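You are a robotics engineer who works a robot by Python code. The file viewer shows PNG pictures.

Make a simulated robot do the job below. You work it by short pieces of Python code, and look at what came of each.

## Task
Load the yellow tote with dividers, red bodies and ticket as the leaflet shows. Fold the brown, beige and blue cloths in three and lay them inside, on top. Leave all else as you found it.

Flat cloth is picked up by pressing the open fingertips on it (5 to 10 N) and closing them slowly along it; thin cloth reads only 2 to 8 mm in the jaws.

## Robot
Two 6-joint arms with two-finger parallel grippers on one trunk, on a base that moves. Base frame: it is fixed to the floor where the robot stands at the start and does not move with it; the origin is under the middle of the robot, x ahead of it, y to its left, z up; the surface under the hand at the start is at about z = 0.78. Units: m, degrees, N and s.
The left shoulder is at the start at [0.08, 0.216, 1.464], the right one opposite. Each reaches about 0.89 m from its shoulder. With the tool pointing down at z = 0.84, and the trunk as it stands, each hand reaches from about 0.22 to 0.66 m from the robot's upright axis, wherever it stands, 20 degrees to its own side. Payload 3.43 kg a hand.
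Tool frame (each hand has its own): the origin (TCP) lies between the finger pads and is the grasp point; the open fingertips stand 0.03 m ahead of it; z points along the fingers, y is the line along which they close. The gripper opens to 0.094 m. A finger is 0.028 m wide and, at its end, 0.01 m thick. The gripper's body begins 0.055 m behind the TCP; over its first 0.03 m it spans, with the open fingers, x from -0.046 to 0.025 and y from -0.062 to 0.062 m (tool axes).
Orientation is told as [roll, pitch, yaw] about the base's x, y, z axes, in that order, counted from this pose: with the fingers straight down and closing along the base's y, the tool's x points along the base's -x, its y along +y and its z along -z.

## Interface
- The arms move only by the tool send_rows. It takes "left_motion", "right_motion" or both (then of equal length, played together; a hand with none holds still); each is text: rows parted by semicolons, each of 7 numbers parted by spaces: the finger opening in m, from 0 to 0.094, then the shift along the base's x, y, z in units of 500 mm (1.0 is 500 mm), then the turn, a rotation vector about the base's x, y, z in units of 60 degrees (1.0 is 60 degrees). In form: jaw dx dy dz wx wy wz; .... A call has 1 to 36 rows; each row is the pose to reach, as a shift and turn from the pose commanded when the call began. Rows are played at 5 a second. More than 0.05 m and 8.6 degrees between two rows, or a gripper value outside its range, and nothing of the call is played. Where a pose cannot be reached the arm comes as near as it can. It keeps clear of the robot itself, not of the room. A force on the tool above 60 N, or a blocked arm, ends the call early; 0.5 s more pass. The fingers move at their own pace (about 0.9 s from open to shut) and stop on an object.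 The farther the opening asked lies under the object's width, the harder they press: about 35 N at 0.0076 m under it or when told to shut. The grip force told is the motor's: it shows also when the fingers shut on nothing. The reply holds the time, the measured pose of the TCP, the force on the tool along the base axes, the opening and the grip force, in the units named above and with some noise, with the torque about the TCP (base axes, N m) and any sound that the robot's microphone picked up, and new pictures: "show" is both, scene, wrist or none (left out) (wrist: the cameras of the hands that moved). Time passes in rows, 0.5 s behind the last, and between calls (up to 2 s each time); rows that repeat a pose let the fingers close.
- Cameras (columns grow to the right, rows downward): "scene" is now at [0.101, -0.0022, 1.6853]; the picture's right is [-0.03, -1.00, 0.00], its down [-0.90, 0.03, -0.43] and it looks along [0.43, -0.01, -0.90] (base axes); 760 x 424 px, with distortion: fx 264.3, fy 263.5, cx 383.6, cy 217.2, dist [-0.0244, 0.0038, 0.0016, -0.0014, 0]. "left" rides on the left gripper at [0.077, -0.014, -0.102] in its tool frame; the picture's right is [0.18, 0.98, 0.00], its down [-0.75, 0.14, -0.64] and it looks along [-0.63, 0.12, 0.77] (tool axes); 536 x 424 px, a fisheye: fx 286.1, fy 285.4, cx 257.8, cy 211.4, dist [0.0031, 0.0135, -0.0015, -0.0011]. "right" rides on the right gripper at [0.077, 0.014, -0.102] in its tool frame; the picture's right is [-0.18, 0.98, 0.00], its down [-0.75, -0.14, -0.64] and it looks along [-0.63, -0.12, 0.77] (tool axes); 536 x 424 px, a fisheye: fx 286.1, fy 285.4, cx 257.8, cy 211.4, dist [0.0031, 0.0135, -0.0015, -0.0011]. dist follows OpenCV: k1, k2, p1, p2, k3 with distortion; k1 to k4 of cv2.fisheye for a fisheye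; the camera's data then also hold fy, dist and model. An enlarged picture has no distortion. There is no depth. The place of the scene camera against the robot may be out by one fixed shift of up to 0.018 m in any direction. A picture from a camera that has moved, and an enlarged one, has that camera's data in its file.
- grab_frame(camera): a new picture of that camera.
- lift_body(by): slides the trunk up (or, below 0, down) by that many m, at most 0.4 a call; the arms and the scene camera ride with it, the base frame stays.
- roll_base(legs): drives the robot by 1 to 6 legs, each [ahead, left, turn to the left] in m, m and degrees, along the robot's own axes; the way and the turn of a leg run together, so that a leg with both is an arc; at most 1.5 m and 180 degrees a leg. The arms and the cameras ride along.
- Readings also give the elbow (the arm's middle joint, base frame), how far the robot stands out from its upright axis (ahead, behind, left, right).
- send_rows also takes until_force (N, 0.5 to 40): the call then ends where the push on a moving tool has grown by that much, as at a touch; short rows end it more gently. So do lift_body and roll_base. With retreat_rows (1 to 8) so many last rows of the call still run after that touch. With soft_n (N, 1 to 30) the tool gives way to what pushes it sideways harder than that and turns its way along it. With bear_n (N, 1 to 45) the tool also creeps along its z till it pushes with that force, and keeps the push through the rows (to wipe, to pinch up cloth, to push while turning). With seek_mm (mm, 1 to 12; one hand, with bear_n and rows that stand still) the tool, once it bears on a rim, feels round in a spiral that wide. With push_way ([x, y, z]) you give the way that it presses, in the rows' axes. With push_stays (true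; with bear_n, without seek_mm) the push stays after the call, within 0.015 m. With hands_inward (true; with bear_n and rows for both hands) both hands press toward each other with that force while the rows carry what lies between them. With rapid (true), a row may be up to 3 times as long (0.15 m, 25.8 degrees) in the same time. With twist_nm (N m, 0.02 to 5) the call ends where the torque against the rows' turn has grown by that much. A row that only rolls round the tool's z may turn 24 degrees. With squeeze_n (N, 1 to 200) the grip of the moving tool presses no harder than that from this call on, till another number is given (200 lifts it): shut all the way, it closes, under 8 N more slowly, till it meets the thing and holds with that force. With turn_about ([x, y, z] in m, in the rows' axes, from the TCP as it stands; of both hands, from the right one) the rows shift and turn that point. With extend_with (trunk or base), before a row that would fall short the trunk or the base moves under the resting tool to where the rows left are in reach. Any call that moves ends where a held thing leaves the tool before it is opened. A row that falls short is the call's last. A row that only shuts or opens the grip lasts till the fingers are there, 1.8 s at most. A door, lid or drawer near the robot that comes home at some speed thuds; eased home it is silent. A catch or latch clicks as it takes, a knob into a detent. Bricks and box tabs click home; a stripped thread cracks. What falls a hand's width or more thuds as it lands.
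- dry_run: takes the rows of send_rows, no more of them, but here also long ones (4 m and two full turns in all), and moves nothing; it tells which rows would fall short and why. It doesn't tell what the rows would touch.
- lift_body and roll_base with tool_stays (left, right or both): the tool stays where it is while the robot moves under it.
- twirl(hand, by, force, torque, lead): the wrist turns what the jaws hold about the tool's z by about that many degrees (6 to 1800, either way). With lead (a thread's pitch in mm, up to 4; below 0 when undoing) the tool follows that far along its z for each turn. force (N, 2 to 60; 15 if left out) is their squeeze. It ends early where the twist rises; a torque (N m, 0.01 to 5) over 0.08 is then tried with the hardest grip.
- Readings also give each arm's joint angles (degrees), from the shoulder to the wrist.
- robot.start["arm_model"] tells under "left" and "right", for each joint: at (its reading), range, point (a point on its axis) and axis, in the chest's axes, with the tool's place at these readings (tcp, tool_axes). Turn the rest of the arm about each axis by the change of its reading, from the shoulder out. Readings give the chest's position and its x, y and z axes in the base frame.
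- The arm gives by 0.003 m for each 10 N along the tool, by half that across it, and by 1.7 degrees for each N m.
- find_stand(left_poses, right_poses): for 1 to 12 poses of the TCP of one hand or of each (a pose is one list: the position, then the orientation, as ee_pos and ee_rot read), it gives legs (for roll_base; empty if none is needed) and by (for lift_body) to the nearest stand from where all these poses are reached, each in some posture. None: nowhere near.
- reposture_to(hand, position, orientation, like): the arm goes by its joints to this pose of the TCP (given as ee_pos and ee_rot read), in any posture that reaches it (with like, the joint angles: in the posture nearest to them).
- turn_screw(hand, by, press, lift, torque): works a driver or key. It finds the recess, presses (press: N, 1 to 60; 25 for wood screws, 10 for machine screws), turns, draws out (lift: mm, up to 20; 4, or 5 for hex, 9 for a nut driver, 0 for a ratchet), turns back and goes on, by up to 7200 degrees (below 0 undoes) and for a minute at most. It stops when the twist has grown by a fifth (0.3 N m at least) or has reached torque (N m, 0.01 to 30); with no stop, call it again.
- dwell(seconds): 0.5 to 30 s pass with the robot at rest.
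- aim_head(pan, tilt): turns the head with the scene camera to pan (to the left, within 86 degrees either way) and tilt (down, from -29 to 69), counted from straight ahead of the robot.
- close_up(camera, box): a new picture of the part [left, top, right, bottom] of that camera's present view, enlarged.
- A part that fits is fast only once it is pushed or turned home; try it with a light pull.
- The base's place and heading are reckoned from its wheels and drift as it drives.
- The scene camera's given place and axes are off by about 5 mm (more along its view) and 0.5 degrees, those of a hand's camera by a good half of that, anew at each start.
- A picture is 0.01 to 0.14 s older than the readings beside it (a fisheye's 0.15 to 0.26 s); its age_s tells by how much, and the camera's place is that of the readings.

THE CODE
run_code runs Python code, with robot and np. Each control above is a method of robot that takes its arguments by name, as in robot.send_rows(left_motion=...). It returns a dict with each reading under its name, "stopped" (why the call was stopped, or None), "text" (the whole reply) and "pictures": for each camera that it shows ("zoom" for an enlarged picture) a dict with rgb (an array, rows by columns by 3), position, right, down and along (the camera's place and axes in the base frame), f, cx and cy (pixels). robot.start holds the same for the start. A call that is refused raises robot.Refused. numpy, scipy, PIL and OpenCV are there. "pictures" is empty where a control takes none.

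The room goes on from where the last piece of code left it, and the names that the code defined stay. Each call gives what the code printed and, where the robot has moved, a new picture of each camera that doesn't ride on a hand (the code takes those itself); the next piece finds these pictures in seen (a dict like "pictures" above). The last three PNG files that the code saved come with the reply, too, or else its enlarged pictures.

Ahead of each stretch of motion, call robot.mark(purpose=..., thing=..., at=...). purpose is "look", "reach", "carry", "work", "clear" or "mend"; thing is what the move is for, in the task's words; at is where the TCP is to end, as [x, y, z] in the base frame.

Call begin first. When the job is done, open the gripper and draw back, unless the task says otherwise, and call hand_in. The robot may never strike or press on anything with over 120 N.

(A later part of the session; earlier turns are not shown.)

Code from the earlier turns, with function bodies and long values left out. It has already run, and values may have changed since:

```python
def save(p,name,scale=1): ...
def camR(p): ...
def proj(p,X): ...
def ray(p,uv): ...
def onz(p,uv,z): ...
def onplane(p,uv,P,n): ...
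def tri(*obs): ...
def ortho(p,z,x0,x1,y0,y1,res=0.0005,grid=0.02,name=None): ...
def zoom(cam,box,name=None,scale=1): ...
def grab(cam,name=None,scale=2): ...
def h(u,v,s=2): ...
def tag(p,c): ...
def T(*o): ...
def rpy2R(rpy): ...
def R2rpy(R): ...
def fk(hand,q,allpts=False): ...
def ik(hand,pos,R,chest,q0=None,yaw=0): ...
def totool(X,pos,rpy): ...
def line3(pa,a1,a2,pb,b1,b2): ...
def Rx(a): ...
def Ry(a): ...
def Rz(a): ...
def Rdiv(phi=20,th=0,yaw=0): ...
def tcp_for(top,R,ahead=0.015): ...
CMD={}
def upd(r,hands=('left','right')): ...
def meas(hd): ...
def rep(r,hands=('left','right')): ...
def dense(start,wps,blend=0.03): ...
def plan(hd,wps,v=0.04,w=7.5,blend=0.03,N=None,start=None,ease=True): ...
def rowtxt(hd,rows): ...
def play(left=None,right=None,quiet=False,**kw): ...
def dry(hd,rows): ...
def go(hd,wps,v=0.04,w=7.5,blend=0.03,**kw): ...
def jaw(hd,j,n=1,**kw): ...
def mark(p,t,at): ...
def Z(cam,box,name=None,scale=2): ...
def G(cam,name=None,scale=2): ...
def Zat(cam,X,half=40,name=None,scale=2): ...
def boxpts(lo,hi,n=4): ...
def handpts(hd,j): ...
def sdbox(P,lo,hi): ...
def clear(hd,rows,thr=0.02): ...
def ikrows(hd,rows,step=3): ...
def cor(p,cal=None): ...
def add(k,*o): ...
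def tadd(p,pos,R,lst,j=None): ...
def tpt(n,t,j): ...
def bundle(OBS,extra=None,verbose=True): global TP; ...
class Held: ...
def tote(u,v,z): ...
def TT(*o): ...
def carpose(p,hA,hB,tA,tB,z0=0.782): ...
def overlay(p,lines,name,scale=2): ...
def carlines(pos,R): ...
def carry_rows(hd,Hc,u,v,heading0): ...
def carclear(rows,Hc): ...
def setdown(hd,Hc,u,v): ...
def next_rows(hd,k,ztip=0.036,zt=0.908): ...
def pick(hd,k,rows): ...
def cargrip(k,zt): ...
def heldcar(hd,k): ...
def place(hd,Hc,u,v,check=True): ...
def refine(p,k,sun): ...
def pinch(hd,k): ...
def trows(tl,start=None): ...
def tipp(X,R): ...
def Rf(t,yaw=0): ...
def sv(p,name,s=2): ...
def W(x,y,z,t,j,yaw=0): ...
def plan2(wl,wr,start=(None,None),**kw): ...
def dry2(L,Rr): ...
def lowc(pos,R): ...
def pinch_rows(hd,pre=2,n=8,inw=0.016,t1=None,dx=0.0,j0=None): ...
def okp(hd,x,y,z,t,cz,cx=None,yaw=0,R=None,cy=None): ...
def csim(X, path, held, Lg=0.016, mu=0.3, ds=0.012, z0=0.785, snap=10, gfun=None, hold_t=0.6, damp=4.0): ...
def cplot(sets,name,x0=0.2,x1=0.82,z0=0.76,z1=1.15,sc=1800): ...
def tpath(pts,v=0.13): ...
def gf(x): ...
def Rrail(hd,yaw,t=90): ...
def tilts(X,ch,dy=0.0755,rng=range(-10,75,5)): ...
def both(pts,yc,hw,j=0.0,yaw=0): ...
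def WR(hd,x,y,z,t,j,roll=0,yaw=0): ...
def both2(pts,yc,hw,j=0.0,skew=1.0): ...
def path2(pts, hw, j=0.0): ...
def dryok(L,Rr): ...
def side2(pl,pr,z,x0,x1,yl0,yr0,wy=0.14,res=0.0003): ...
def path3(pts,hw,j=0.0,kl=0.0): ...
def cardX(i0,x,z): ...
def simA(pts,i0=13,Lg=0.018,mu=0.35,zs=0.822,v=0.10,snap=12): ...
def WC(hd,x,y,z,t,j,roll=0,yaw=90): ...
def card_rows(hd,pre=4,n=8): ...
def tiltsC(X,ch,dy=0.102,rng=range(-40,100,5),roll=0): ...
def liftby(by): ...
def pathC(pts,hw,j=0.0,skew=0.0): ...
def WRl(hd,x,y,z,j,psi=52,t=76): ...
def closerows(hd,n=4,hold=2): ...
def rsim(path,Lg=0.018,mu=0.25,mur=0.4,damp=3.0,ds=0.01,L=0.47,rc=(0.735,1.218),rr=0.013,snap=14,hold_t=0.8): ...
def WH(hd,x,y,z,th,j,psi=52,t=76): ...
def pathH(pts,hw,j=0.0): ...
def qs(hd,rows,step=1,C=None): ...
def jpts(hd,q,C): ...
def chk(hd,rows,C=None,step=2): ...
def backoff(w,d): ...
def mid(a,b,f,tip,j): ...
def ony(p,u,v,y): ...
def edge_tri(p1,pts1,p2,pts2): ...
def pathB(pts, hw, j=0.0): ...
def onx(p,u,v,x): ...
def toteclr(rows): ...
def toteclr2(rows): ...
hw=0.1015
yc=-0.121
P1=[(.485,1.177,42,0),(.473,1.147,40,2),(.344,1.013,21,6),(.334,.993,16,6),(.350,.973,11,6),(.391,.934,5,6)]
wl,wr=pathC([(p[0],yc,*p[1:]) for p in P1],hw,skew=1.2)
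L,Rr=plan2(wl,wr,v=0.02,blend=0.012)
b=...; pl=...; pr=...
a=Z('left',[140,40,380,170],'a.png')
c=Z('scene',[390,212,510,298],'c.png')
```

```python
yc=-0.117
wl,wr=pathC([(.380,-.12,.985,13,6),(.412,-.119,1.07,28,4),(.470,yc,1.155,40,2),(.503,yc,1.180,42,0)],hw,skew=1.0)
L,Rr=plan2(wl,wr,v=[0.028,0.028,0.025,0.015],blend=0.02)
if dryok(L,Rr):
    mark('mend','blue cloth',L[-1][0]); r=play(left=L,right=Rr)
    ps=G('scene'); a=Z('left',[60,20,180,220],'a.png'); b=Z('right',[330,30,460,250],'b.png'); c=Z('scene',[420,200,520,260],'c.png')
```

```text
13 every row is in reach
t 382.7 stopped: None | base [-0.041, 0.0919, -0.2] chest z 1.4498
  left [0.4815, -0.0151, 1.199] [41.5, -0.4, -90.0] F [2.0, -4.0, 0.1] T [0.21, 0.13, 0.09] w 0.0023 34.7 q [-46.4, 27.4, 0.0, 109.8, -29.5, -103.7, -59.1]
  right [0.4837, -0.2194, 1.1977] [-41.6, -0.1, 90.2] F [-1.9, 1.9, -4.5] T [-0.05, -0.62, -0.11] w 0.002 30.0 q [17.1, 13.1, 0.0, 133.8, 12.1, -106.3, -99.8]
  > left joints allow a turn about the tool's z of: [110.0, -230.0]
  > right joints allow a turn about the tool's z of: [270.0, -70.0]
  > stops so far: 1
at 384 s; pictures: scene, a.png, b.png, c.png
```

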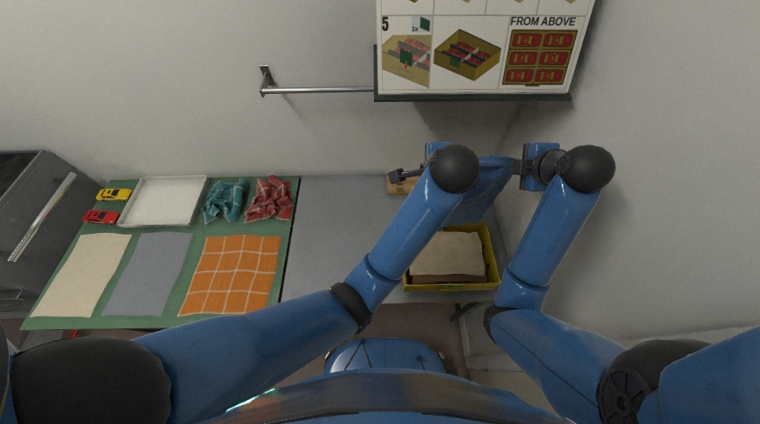

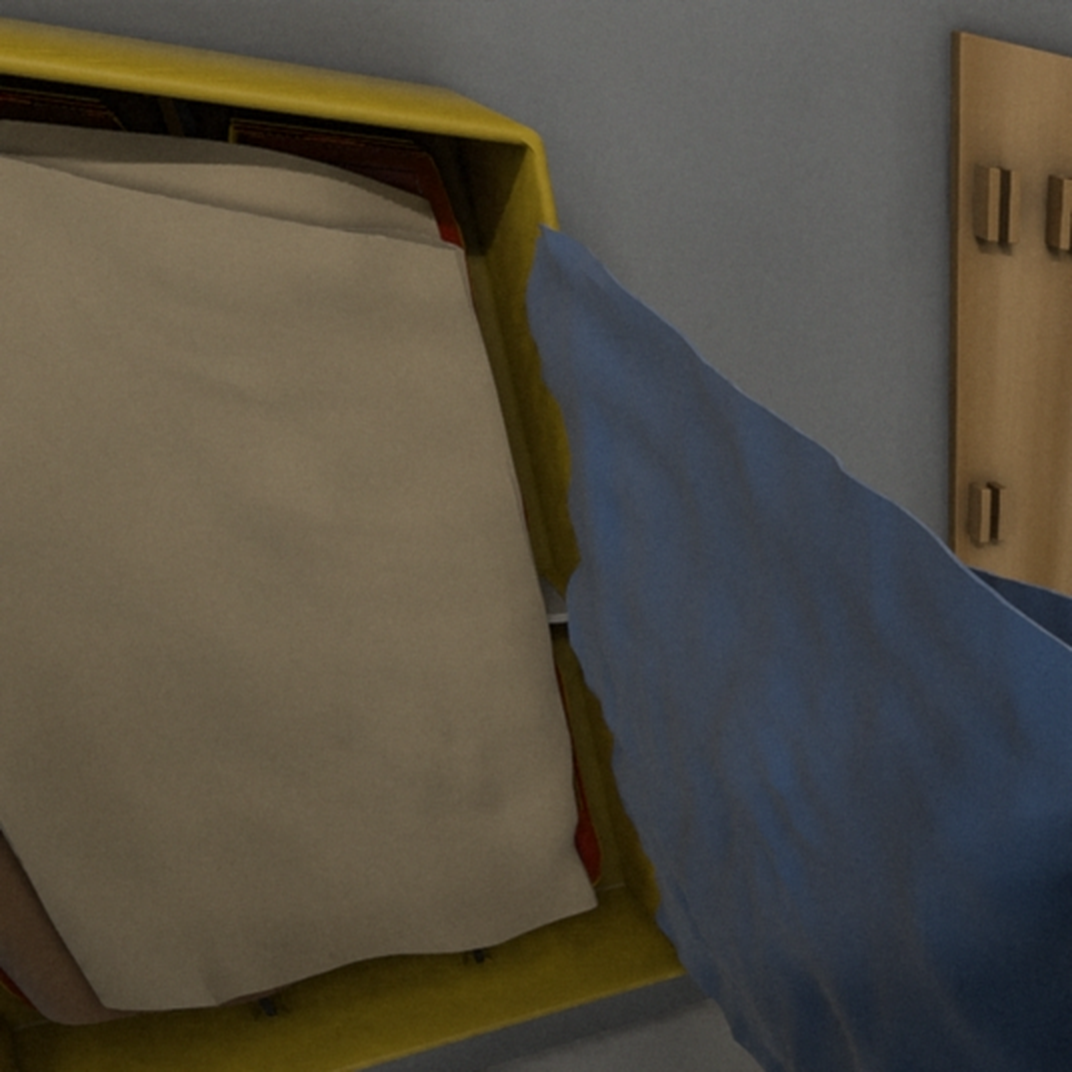

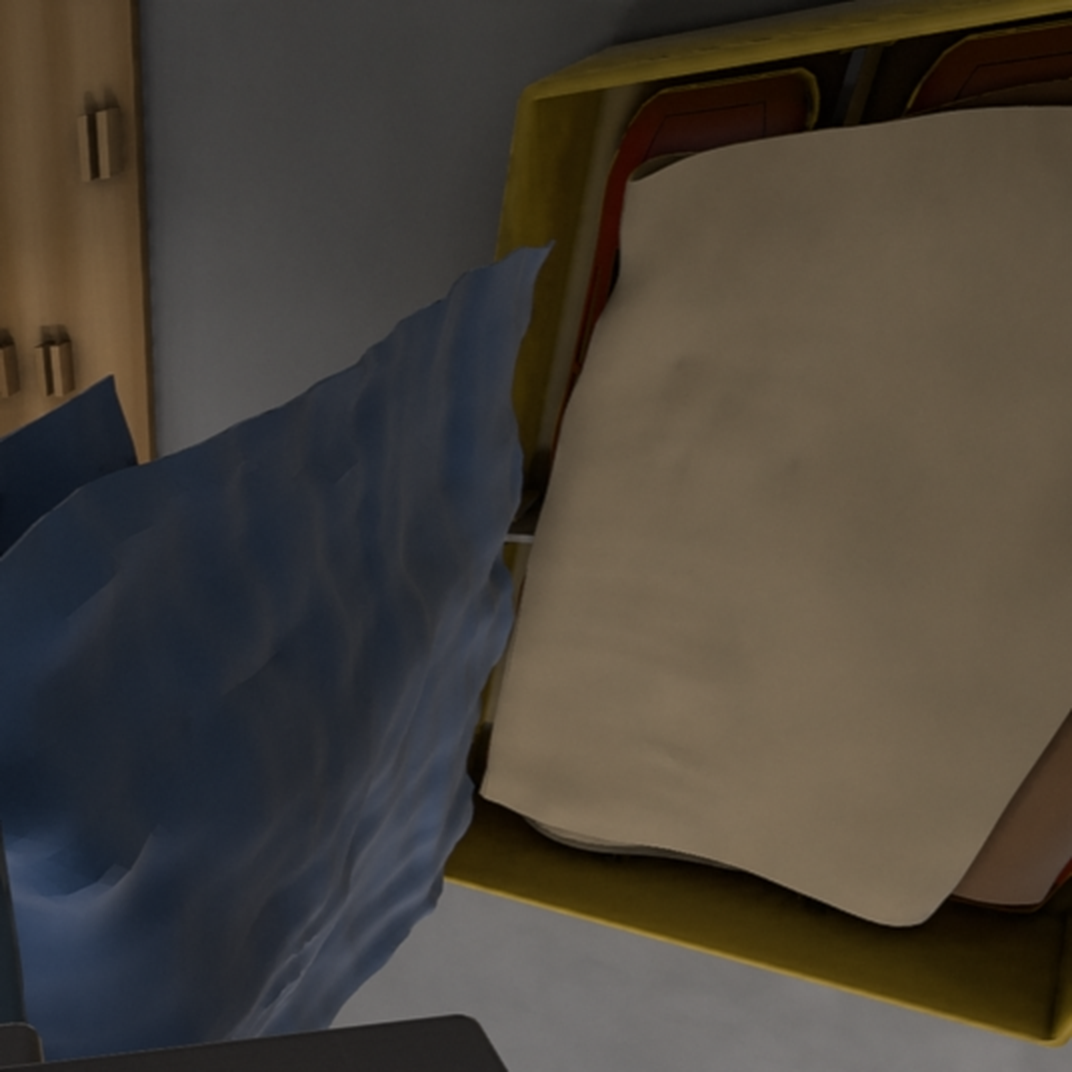

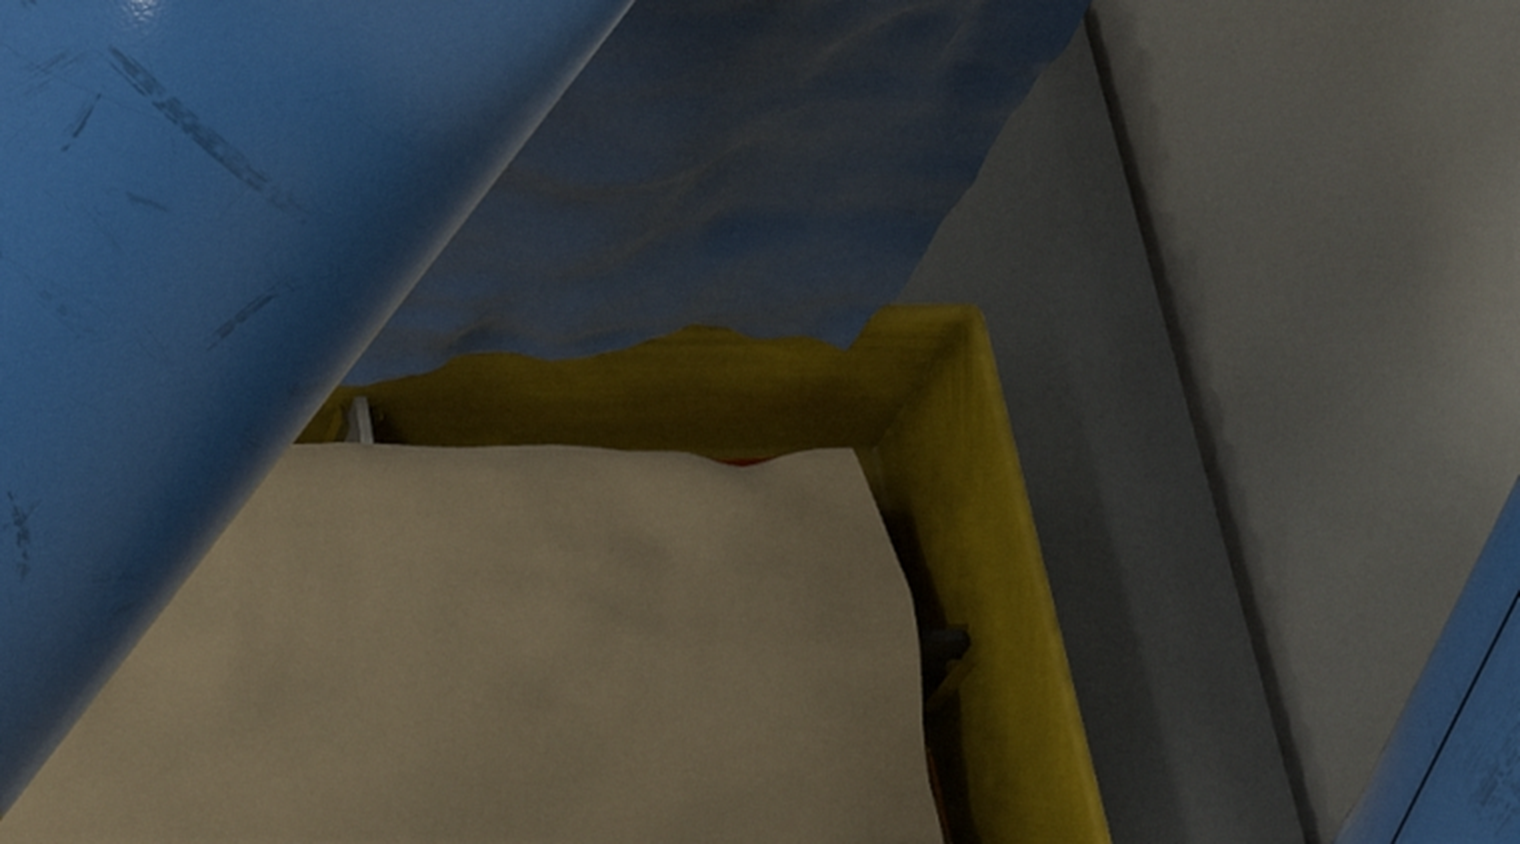

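```python
yc=-0.118
P1=[(.497,1.163,41,1),(.491,1.145,40,2),(.342,1.010,21,6),(.330,.992,16,6),(.344,.972,11,6),(.387,.934,5,6)]
wl,wr=pathC([(p[0],yc,*p[1:]) for p in P1],hw,skew=0.6)
L,Rr=plan2(wl,wr,v=[0.012,0.012,0.02,0.016,0.016,0.02],blend=0.01)
if dryok(L,Rr):
    mark('work','blue cloth',L[-1][0]); r=play(left=L,right=Rr)
    ps=G('scene'); pl=G('left','l.png'); pr=G('right','r.png');b=Z('right',[140,50,360,170],'b.png')
```

```text
20 every row is in reach
t 388.5 stopped: None | base [-0.041, 0.0918, -0.2] chest z 1.4498
  left [0.3837, -0.013, 0.9598] [4.8, -6.3, -89.6] F [0.1, -0.9, 0.0] T [-0.21, 0.05, -0.14] w 0.0023 35.2 q [-42.4, 14.3, 0.0, 92.3, 1.3, -98.7, -46.4]
  right [0.3851, -0.224, 0.9587] [-5.1, -5.7, 89.9] F [-1.2, 0.7, -1.0] T [0.22, -0.29, -0.01] w 0.002 29.2 q [20.0, 0.1, 0.0, 110.1, 7.4, -107.2, -107.5]
  > left joints allow a turn about the tool's z of: [120.0, -210.0]
  > right joints allow a turn about the tool's z of: [280.0, -60.0]
  > stops so far: 1
at 389 s; pictures: scene, l.png, r.png, b.png
```

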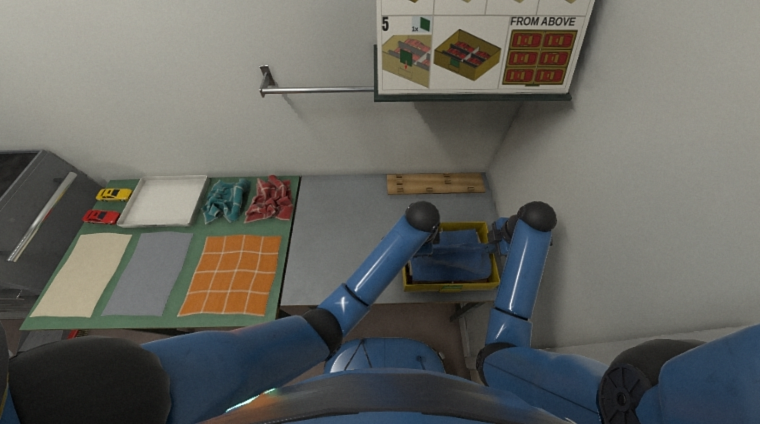

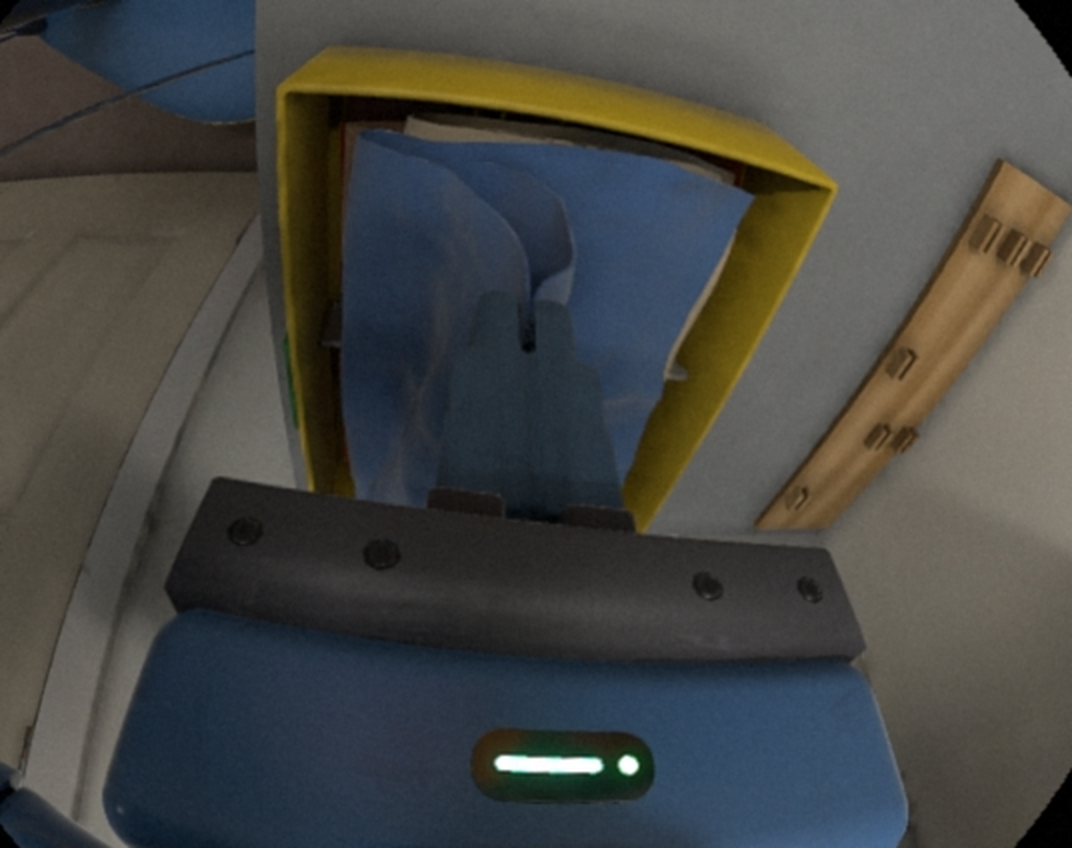

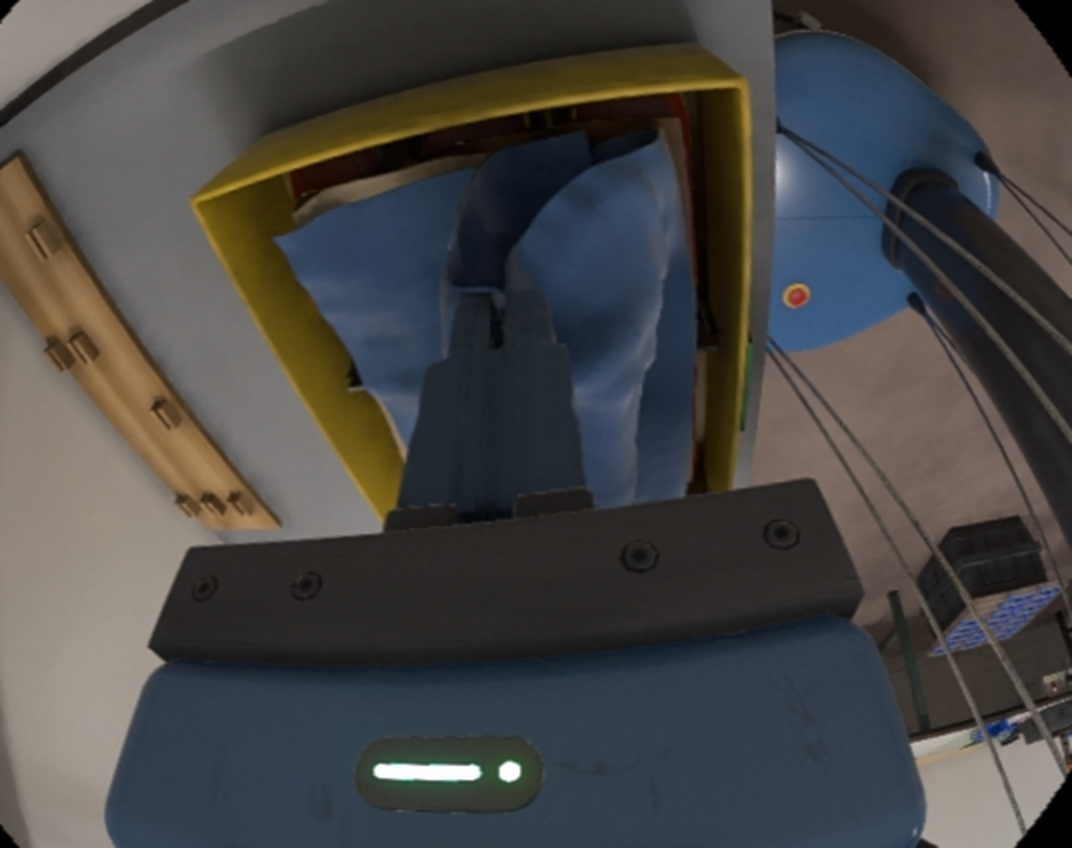

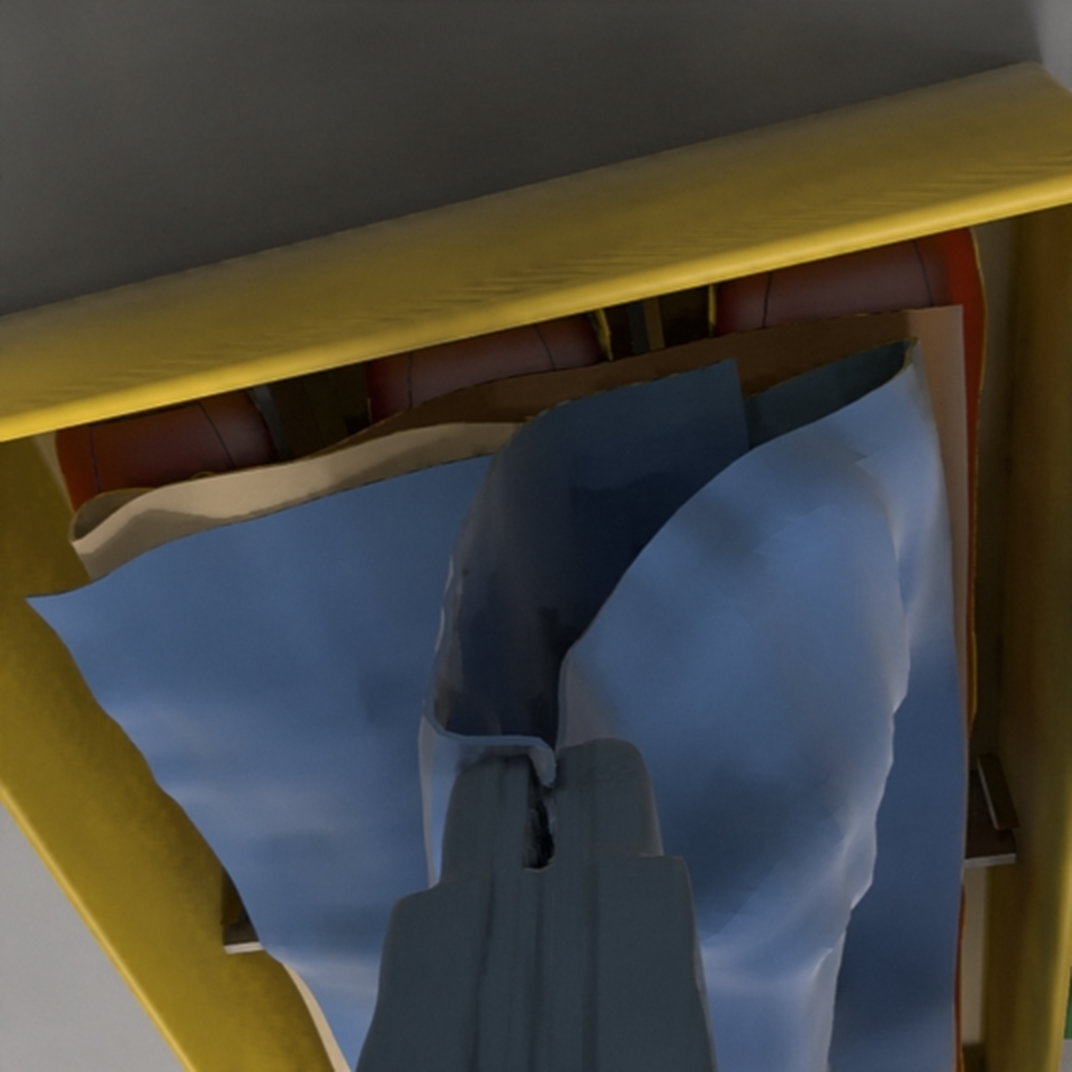

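```python
for nm,p,uv,z in (('L fold',pl,(358,133),.84),('L end',pl,(754,196),.843),('R fold',pr,(659,130),.84),('R end',pr,(275,238),.843),('R flap',pr,(585,133),.848),('L flap<',pl,(455,165),.848)): print(nm,onz(cor(p),h(*uv),z).round(3))
```

```text
L fold [0.325 0.007 0.84 ]
L end [0.488 0.013 0.843]
R fold [ 0.332 -0.243  0.84 ]
R end [ 0.499 -0.227  0.843]
R flap [ 0.36  -0.247  0.848]
L flap< [0.364 0.001 0.848]
at 389 s; pictures: none, as the robot has not moved
```

```python
wl,wr=pathC([(.456,yc+.002,.884,-6,6),(.477,yc+.003,.861,-11,6)],hw,skew=1.0)
L,Rr=plan2(wl,wr,v=0.018,blend=0.012)
if dryok(L,Rr):
    mark('work','blue cloth',L[-1][0]); r=play(left=L,right=Rr)
    pl=G('left','l.png'); pr=G('right','r.png'); c=Z('scene',[390,212,510,298],'c.png')
```

```text
9 every row is in reach
t 391.0 stopped: None | base [-0.041, 0.0919, -0.2] chest z 1.4498
  left [0.4803, -0.0101, 0.8865] [-11.1, -6.3, -89.8] F [1.6, -1.0, -0.7] T [-0.04, 0.27, -0.07] w 0.0023 35.0 q [-31.5, 40.1, 0.0, 36.5, 11.3, -82.9, -60.7]
  right [0.4836, -0.221, 0.8861] [11.2, -6.0, 89.9] F [0.7, -0.2, -3.2] T [0.1, 0.14, -0.1] w 0.002 29.4 q [13.5, 24.1, 0.0, 63.9, 3.1, -100.3, -104.0]
  > left joints allow a turn about the tool's z of: [110.0, -230.0]
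  > right joints allow a turn about the tool's z of: [270.0, -60.0]
  > stops so far: 1
at 391 s; pictures: scene, l.png, r.png, c.png
```

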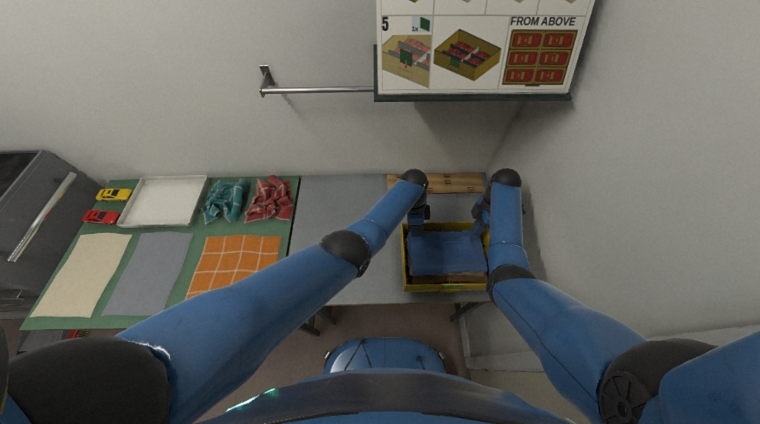

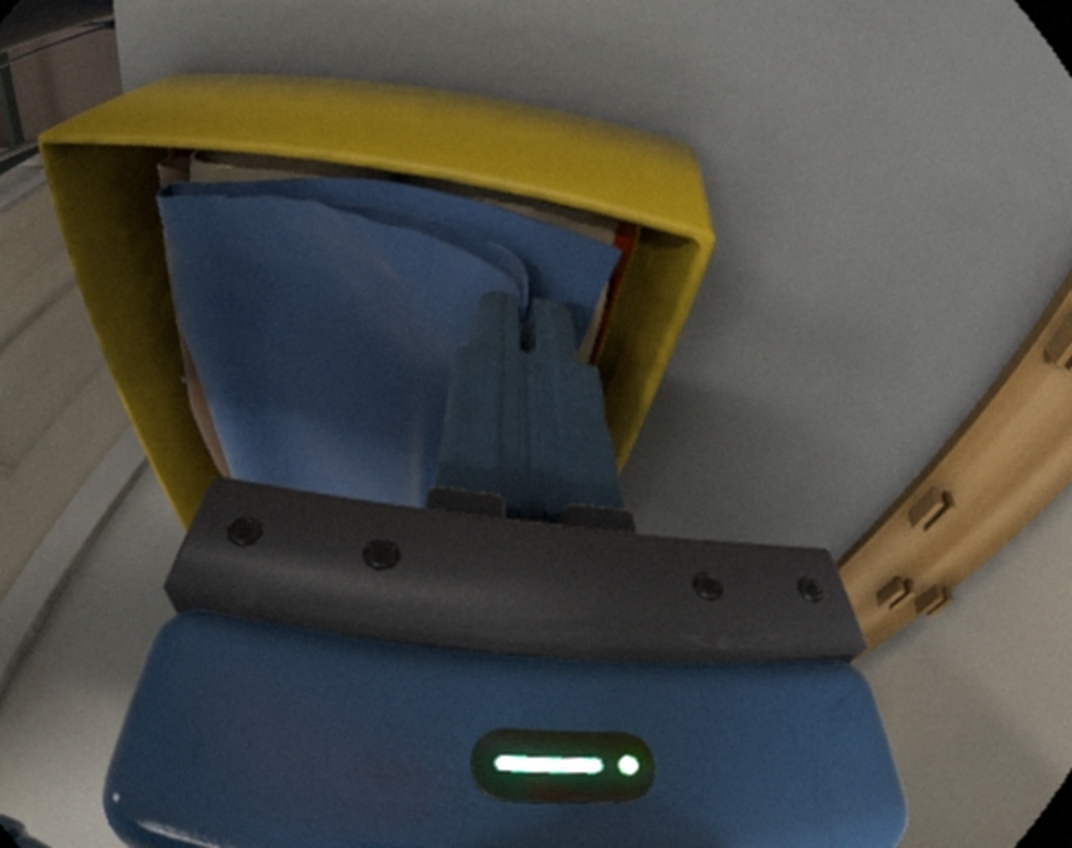

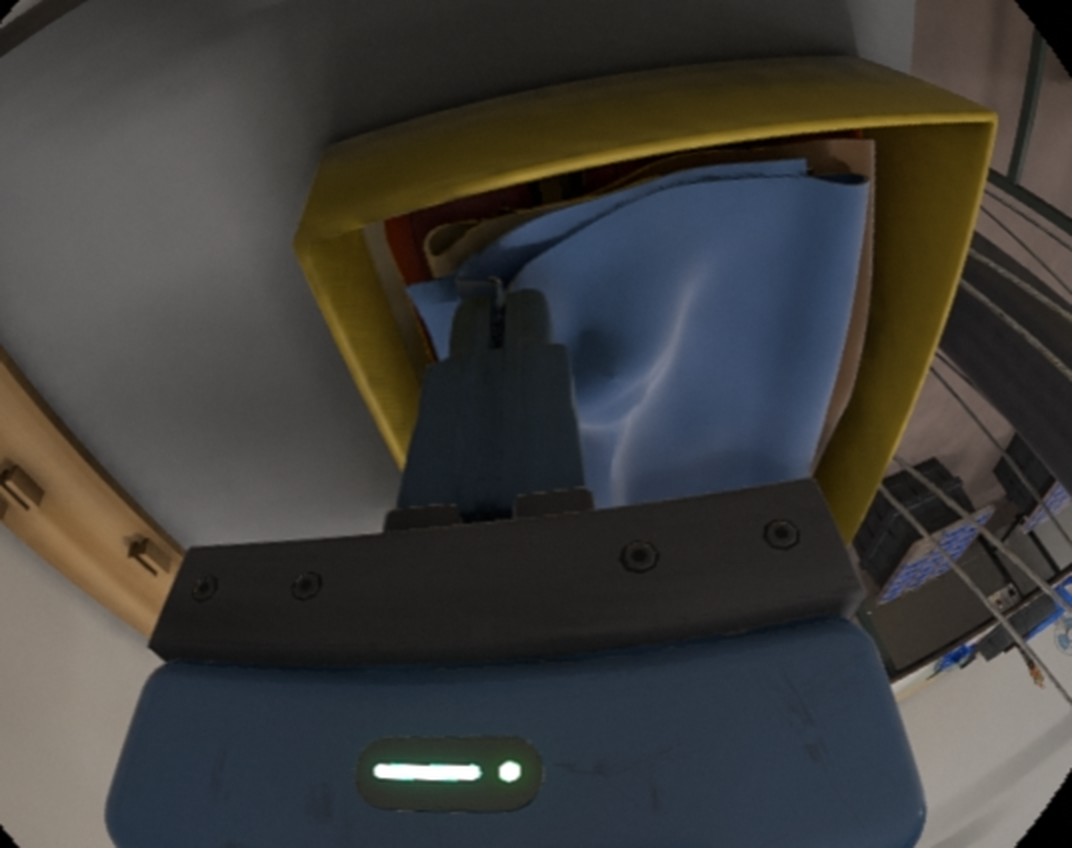

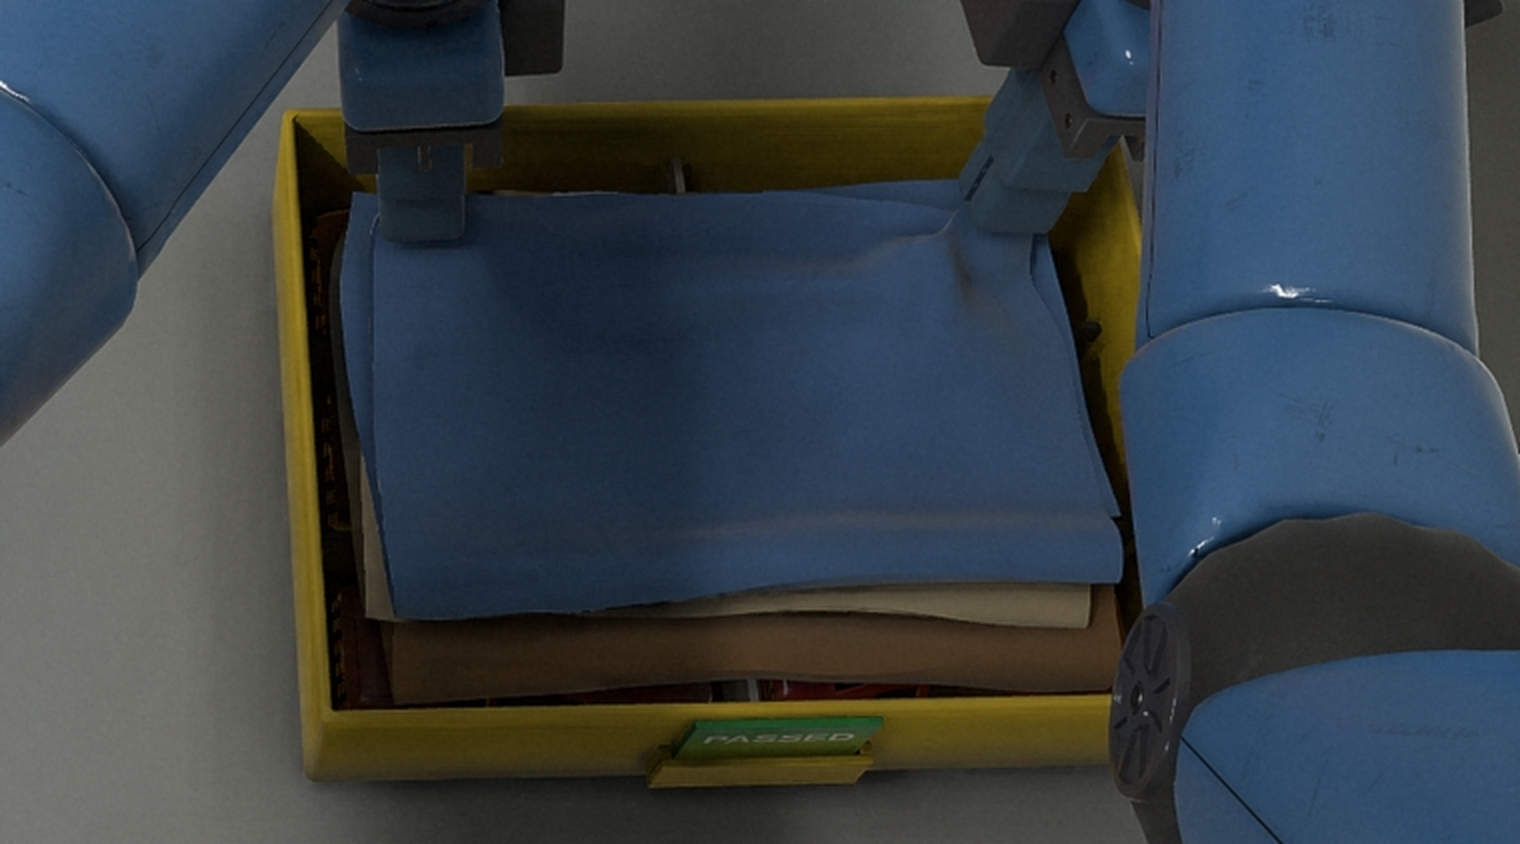

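```python
wl,wr=pathC([(.480,yc+.003,.863,-11,6),(.492,yc+.003,.879,-8,6),(.502,yc+.003,.922,-2,6)],hw,0.018,skew=1.0)
L0,R0=[list(wl[0])]*3,[list(wr[0])]*3
L1,R1=plan2(wl[1:],wr[1:],start=(L0[-1],R0[-1]),v=[.015,.025],blend=0.01)
mark('clear','blue cloth',L1[-1][0]); r=play(left=L0+L1,right=R0+R1)
ps=G('scene'); pl=G('left','l.png'); pr=G('right','r.png'); c=Z('scene',[390,212,510,298],'c.png')
```

```text
t 392.9 stopped: None | base [-0.041, 0.0919, -0.2] chest z 1.4498
  left [0.5011, -0.0095, 0.9481] [-2.5, -6.2, -89.6] F [0.0, 0.6, 0.7] T [0.01, -0.07, -0.13] w 0.0184 0.1 q [-31.9, 34.2, 0.0, 59.1, 6.6, -91.9, -57.2]
  right [0.5037, -0.2206, 0.9474] [2.2, -5.8, 89.9] F [-0.5, -1.6, -0.9] T [0.14, -0.21, -0.05] w 0.0178 0.0 q [13.8, 21.6, 0.0, 79.6, 5.3, -104.6, -102.9]
  > left joints allow a turn about the tool's z of: [110.0, -230.0]
  > right joints allow a turn about the tool's z of: [270.0, -70.0]
  > stops so far: 1
at 393 s; pictures: scene, l.png, r.png, c.png
```

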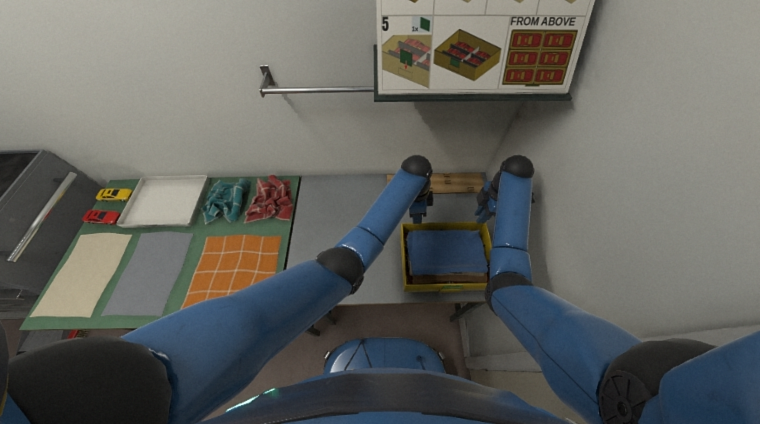

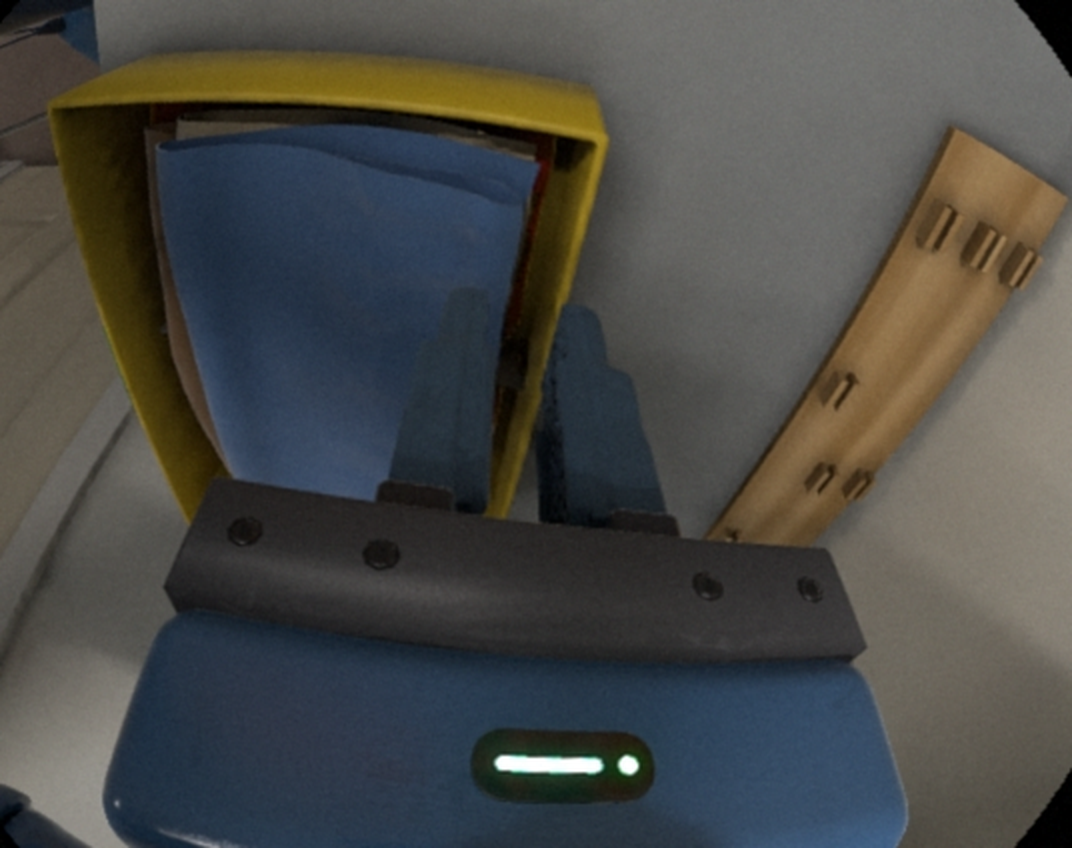

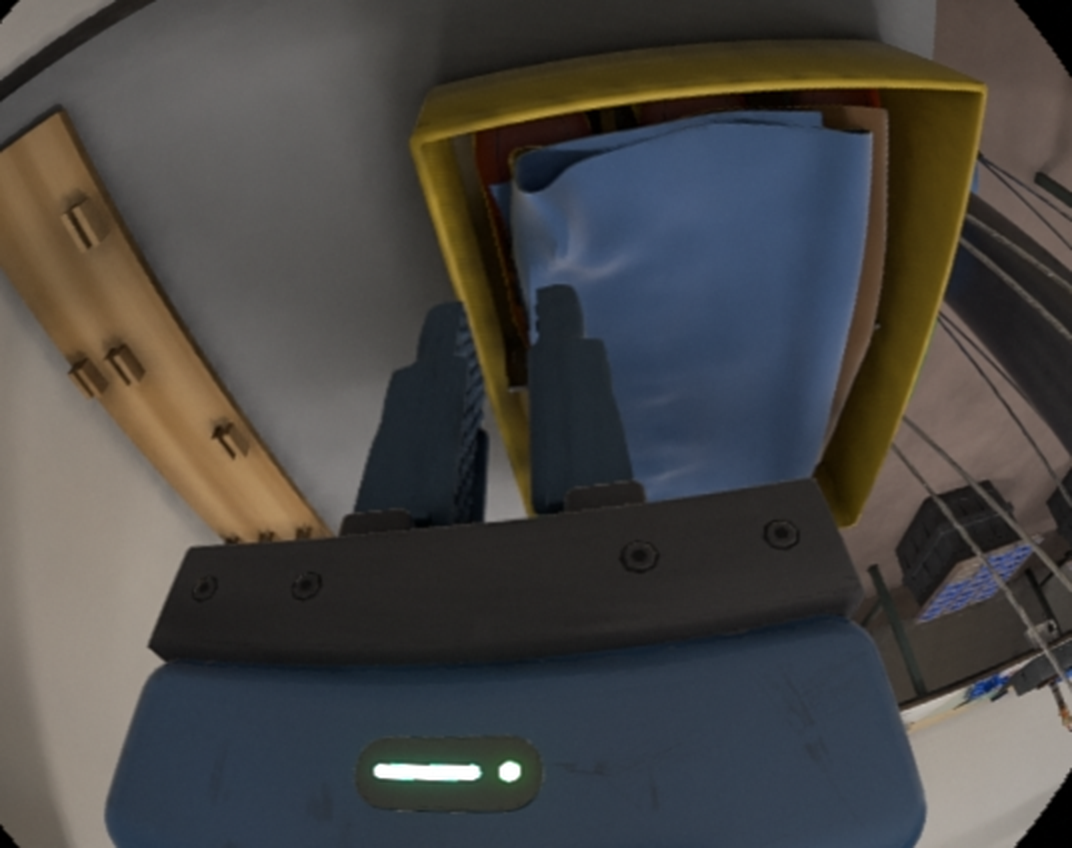

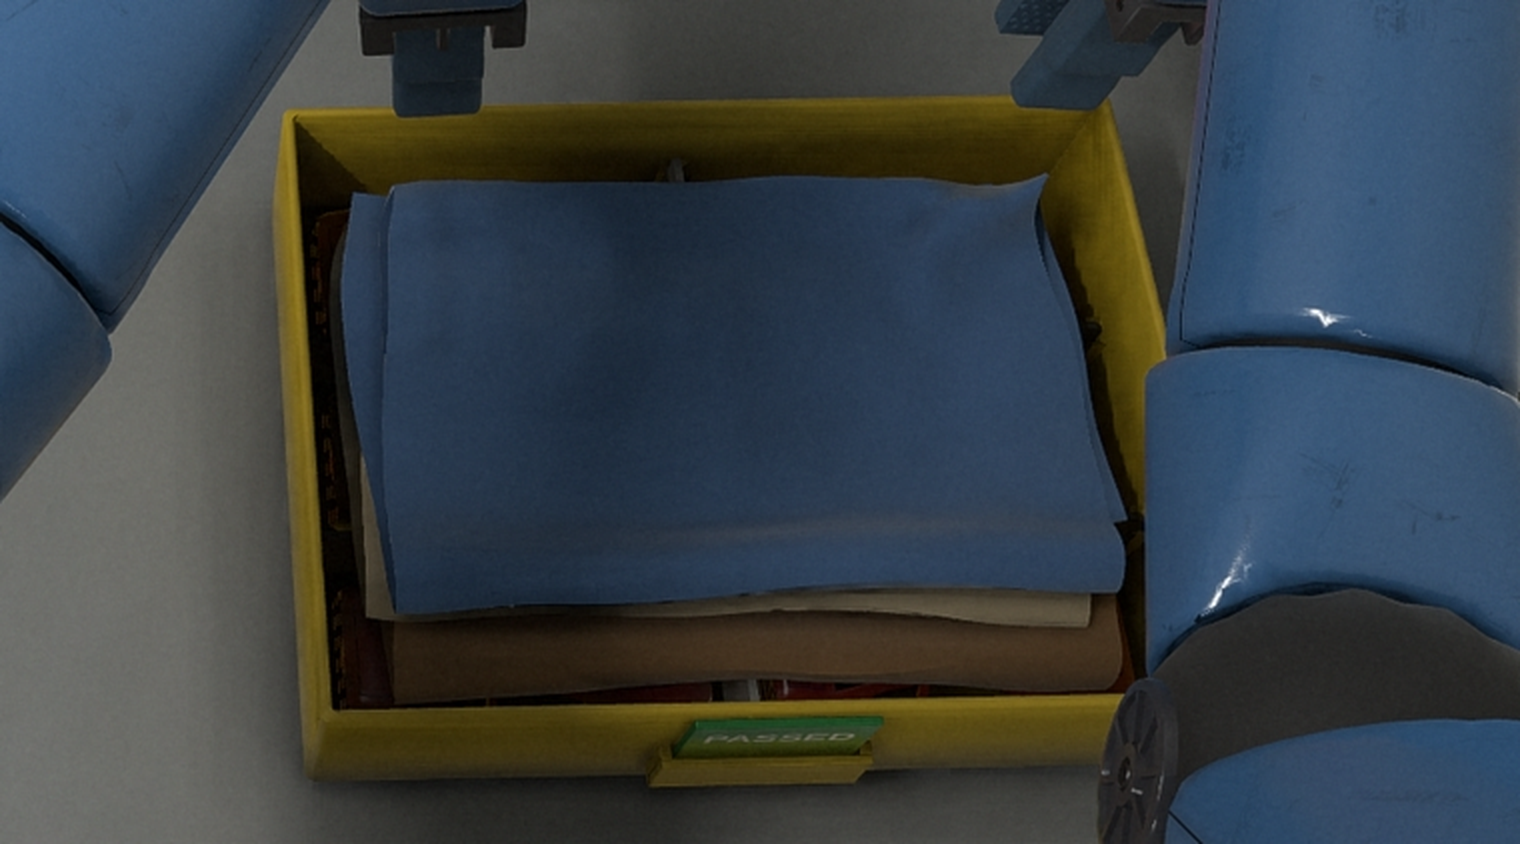

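```python
print('far right',TT((c,1047,175),(pr,516,185)));print('far left',TT((c,392,187),(pl,524,203)))
print('near left',TT((c,397,610),(pl,160,147)));print('near right',TT((c,1122,588),(pr,870,133)))
wl=[WC('left',.49,.03,1.0,12,.06,4,80),WC('left',.45,.20,1.08,30,.094,0,60)]
wr=[WC('right',.49,-.205,1.0,12,.06,4,85),WC('right',.46,-.17,1.09,30,.094,0,70)]
L,Rr=plan2(wl,wr,v=0.04,blend=0.04)
chk('right',Rr,step=2)
if dryok(L,Rr):
    mark('clear','yellow tote',L[-1][0]); r=play(left=L,right=Rr)
    ps=G('scene','s.png'); pl=G('left','l.png'); pr=G('right','r.png')
```

```text
far right (array([ 0.4926, -0.2354,  0.855 ]), [0.0013, 0.0013])
far left (array([ 0.4958, -0.0059,  0.8378]), [0.0002, 0.0002])
near left (array([0.3391, 0.0009, 0.8386]), [0.0003, 0.0003])
near right (array([ 0.3461, -0.2373,  0.8412]), [0.0015, 0.0015])
1 [14, 20, 86, 6, -106, -102] 0.0 elb [ 0.193 -0.161  1.121] wr [ 0.499 -0.238  1.17 ] cam [ 0.499 -0.304  1.06 ] tip [ 0.501 -0.214  0.936]
3 [14, 14, 103, 7, -108, -97] 0.0 elb [ 0.161 -0.152  1.108] wr [ 0.453 -0.224  1.217] cam [ 0.464 -0.293  1.109] tip [ 0.492 -0.206  0.986]
5 [13, 10, 116, 7, -108, -89] 0.0 elb [ 0.135 -0.144  1.099] wr [ 0.409 -0.206  1.252] cam [ 0.428 -0.276  1.146] tip [ 0.481 -0.194  1.029]
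7 [11, 5, 127, 6, -107, -81] 0.0 elb [ 0.111 -0.136  1.093] wr [ 0.366 -0.184  1.279] cam [ 0.391 -0.255  1.175] tip [ 0.468 -0.178  1.068]
9 [9, 3, 133, 5, -106, -76] 0.0 elb [ 0.099 -0.132  1.091] wr [ 0.343 -0.17   1.294] cam [ 0.371 -0.242  1.191] tip [ 0.46 -0.17  1.09]
9 every row is in reach
t 395.2 stopped: None | base [-0.041, 0.0918, -0.2] chest z 1.4498
  left [0.4348, 0.2008, 1.1028] [26.5, -14.6, -63.3] F [1.6, -0.5, 2.4] T [0.0, 0.28, 0.0] w 0.092 0.0 q [-19.9, 2.6, 0.0, 130.8, -10.2, -104.7, -44.8]
  right [0.444, -0.1717, 1.1119] [-28.3, -9.6, 72.6] F [-1.4, 0.3, -3.8] T [-0.05, -0.58, -0.18] w 0.094 0.1 q [8.7, 3.1, 0.0, 132.3, 4.5, -105.9, -76.7]
  > left joints allow a turn about the tool's z of: [120.0, -210.0]
  > right joints allow a turn about the tool's z of: [240.0, -90.0]
  > stops so far: 1
at 395 s; pictures: scene, s.png, l.png, r.png
```

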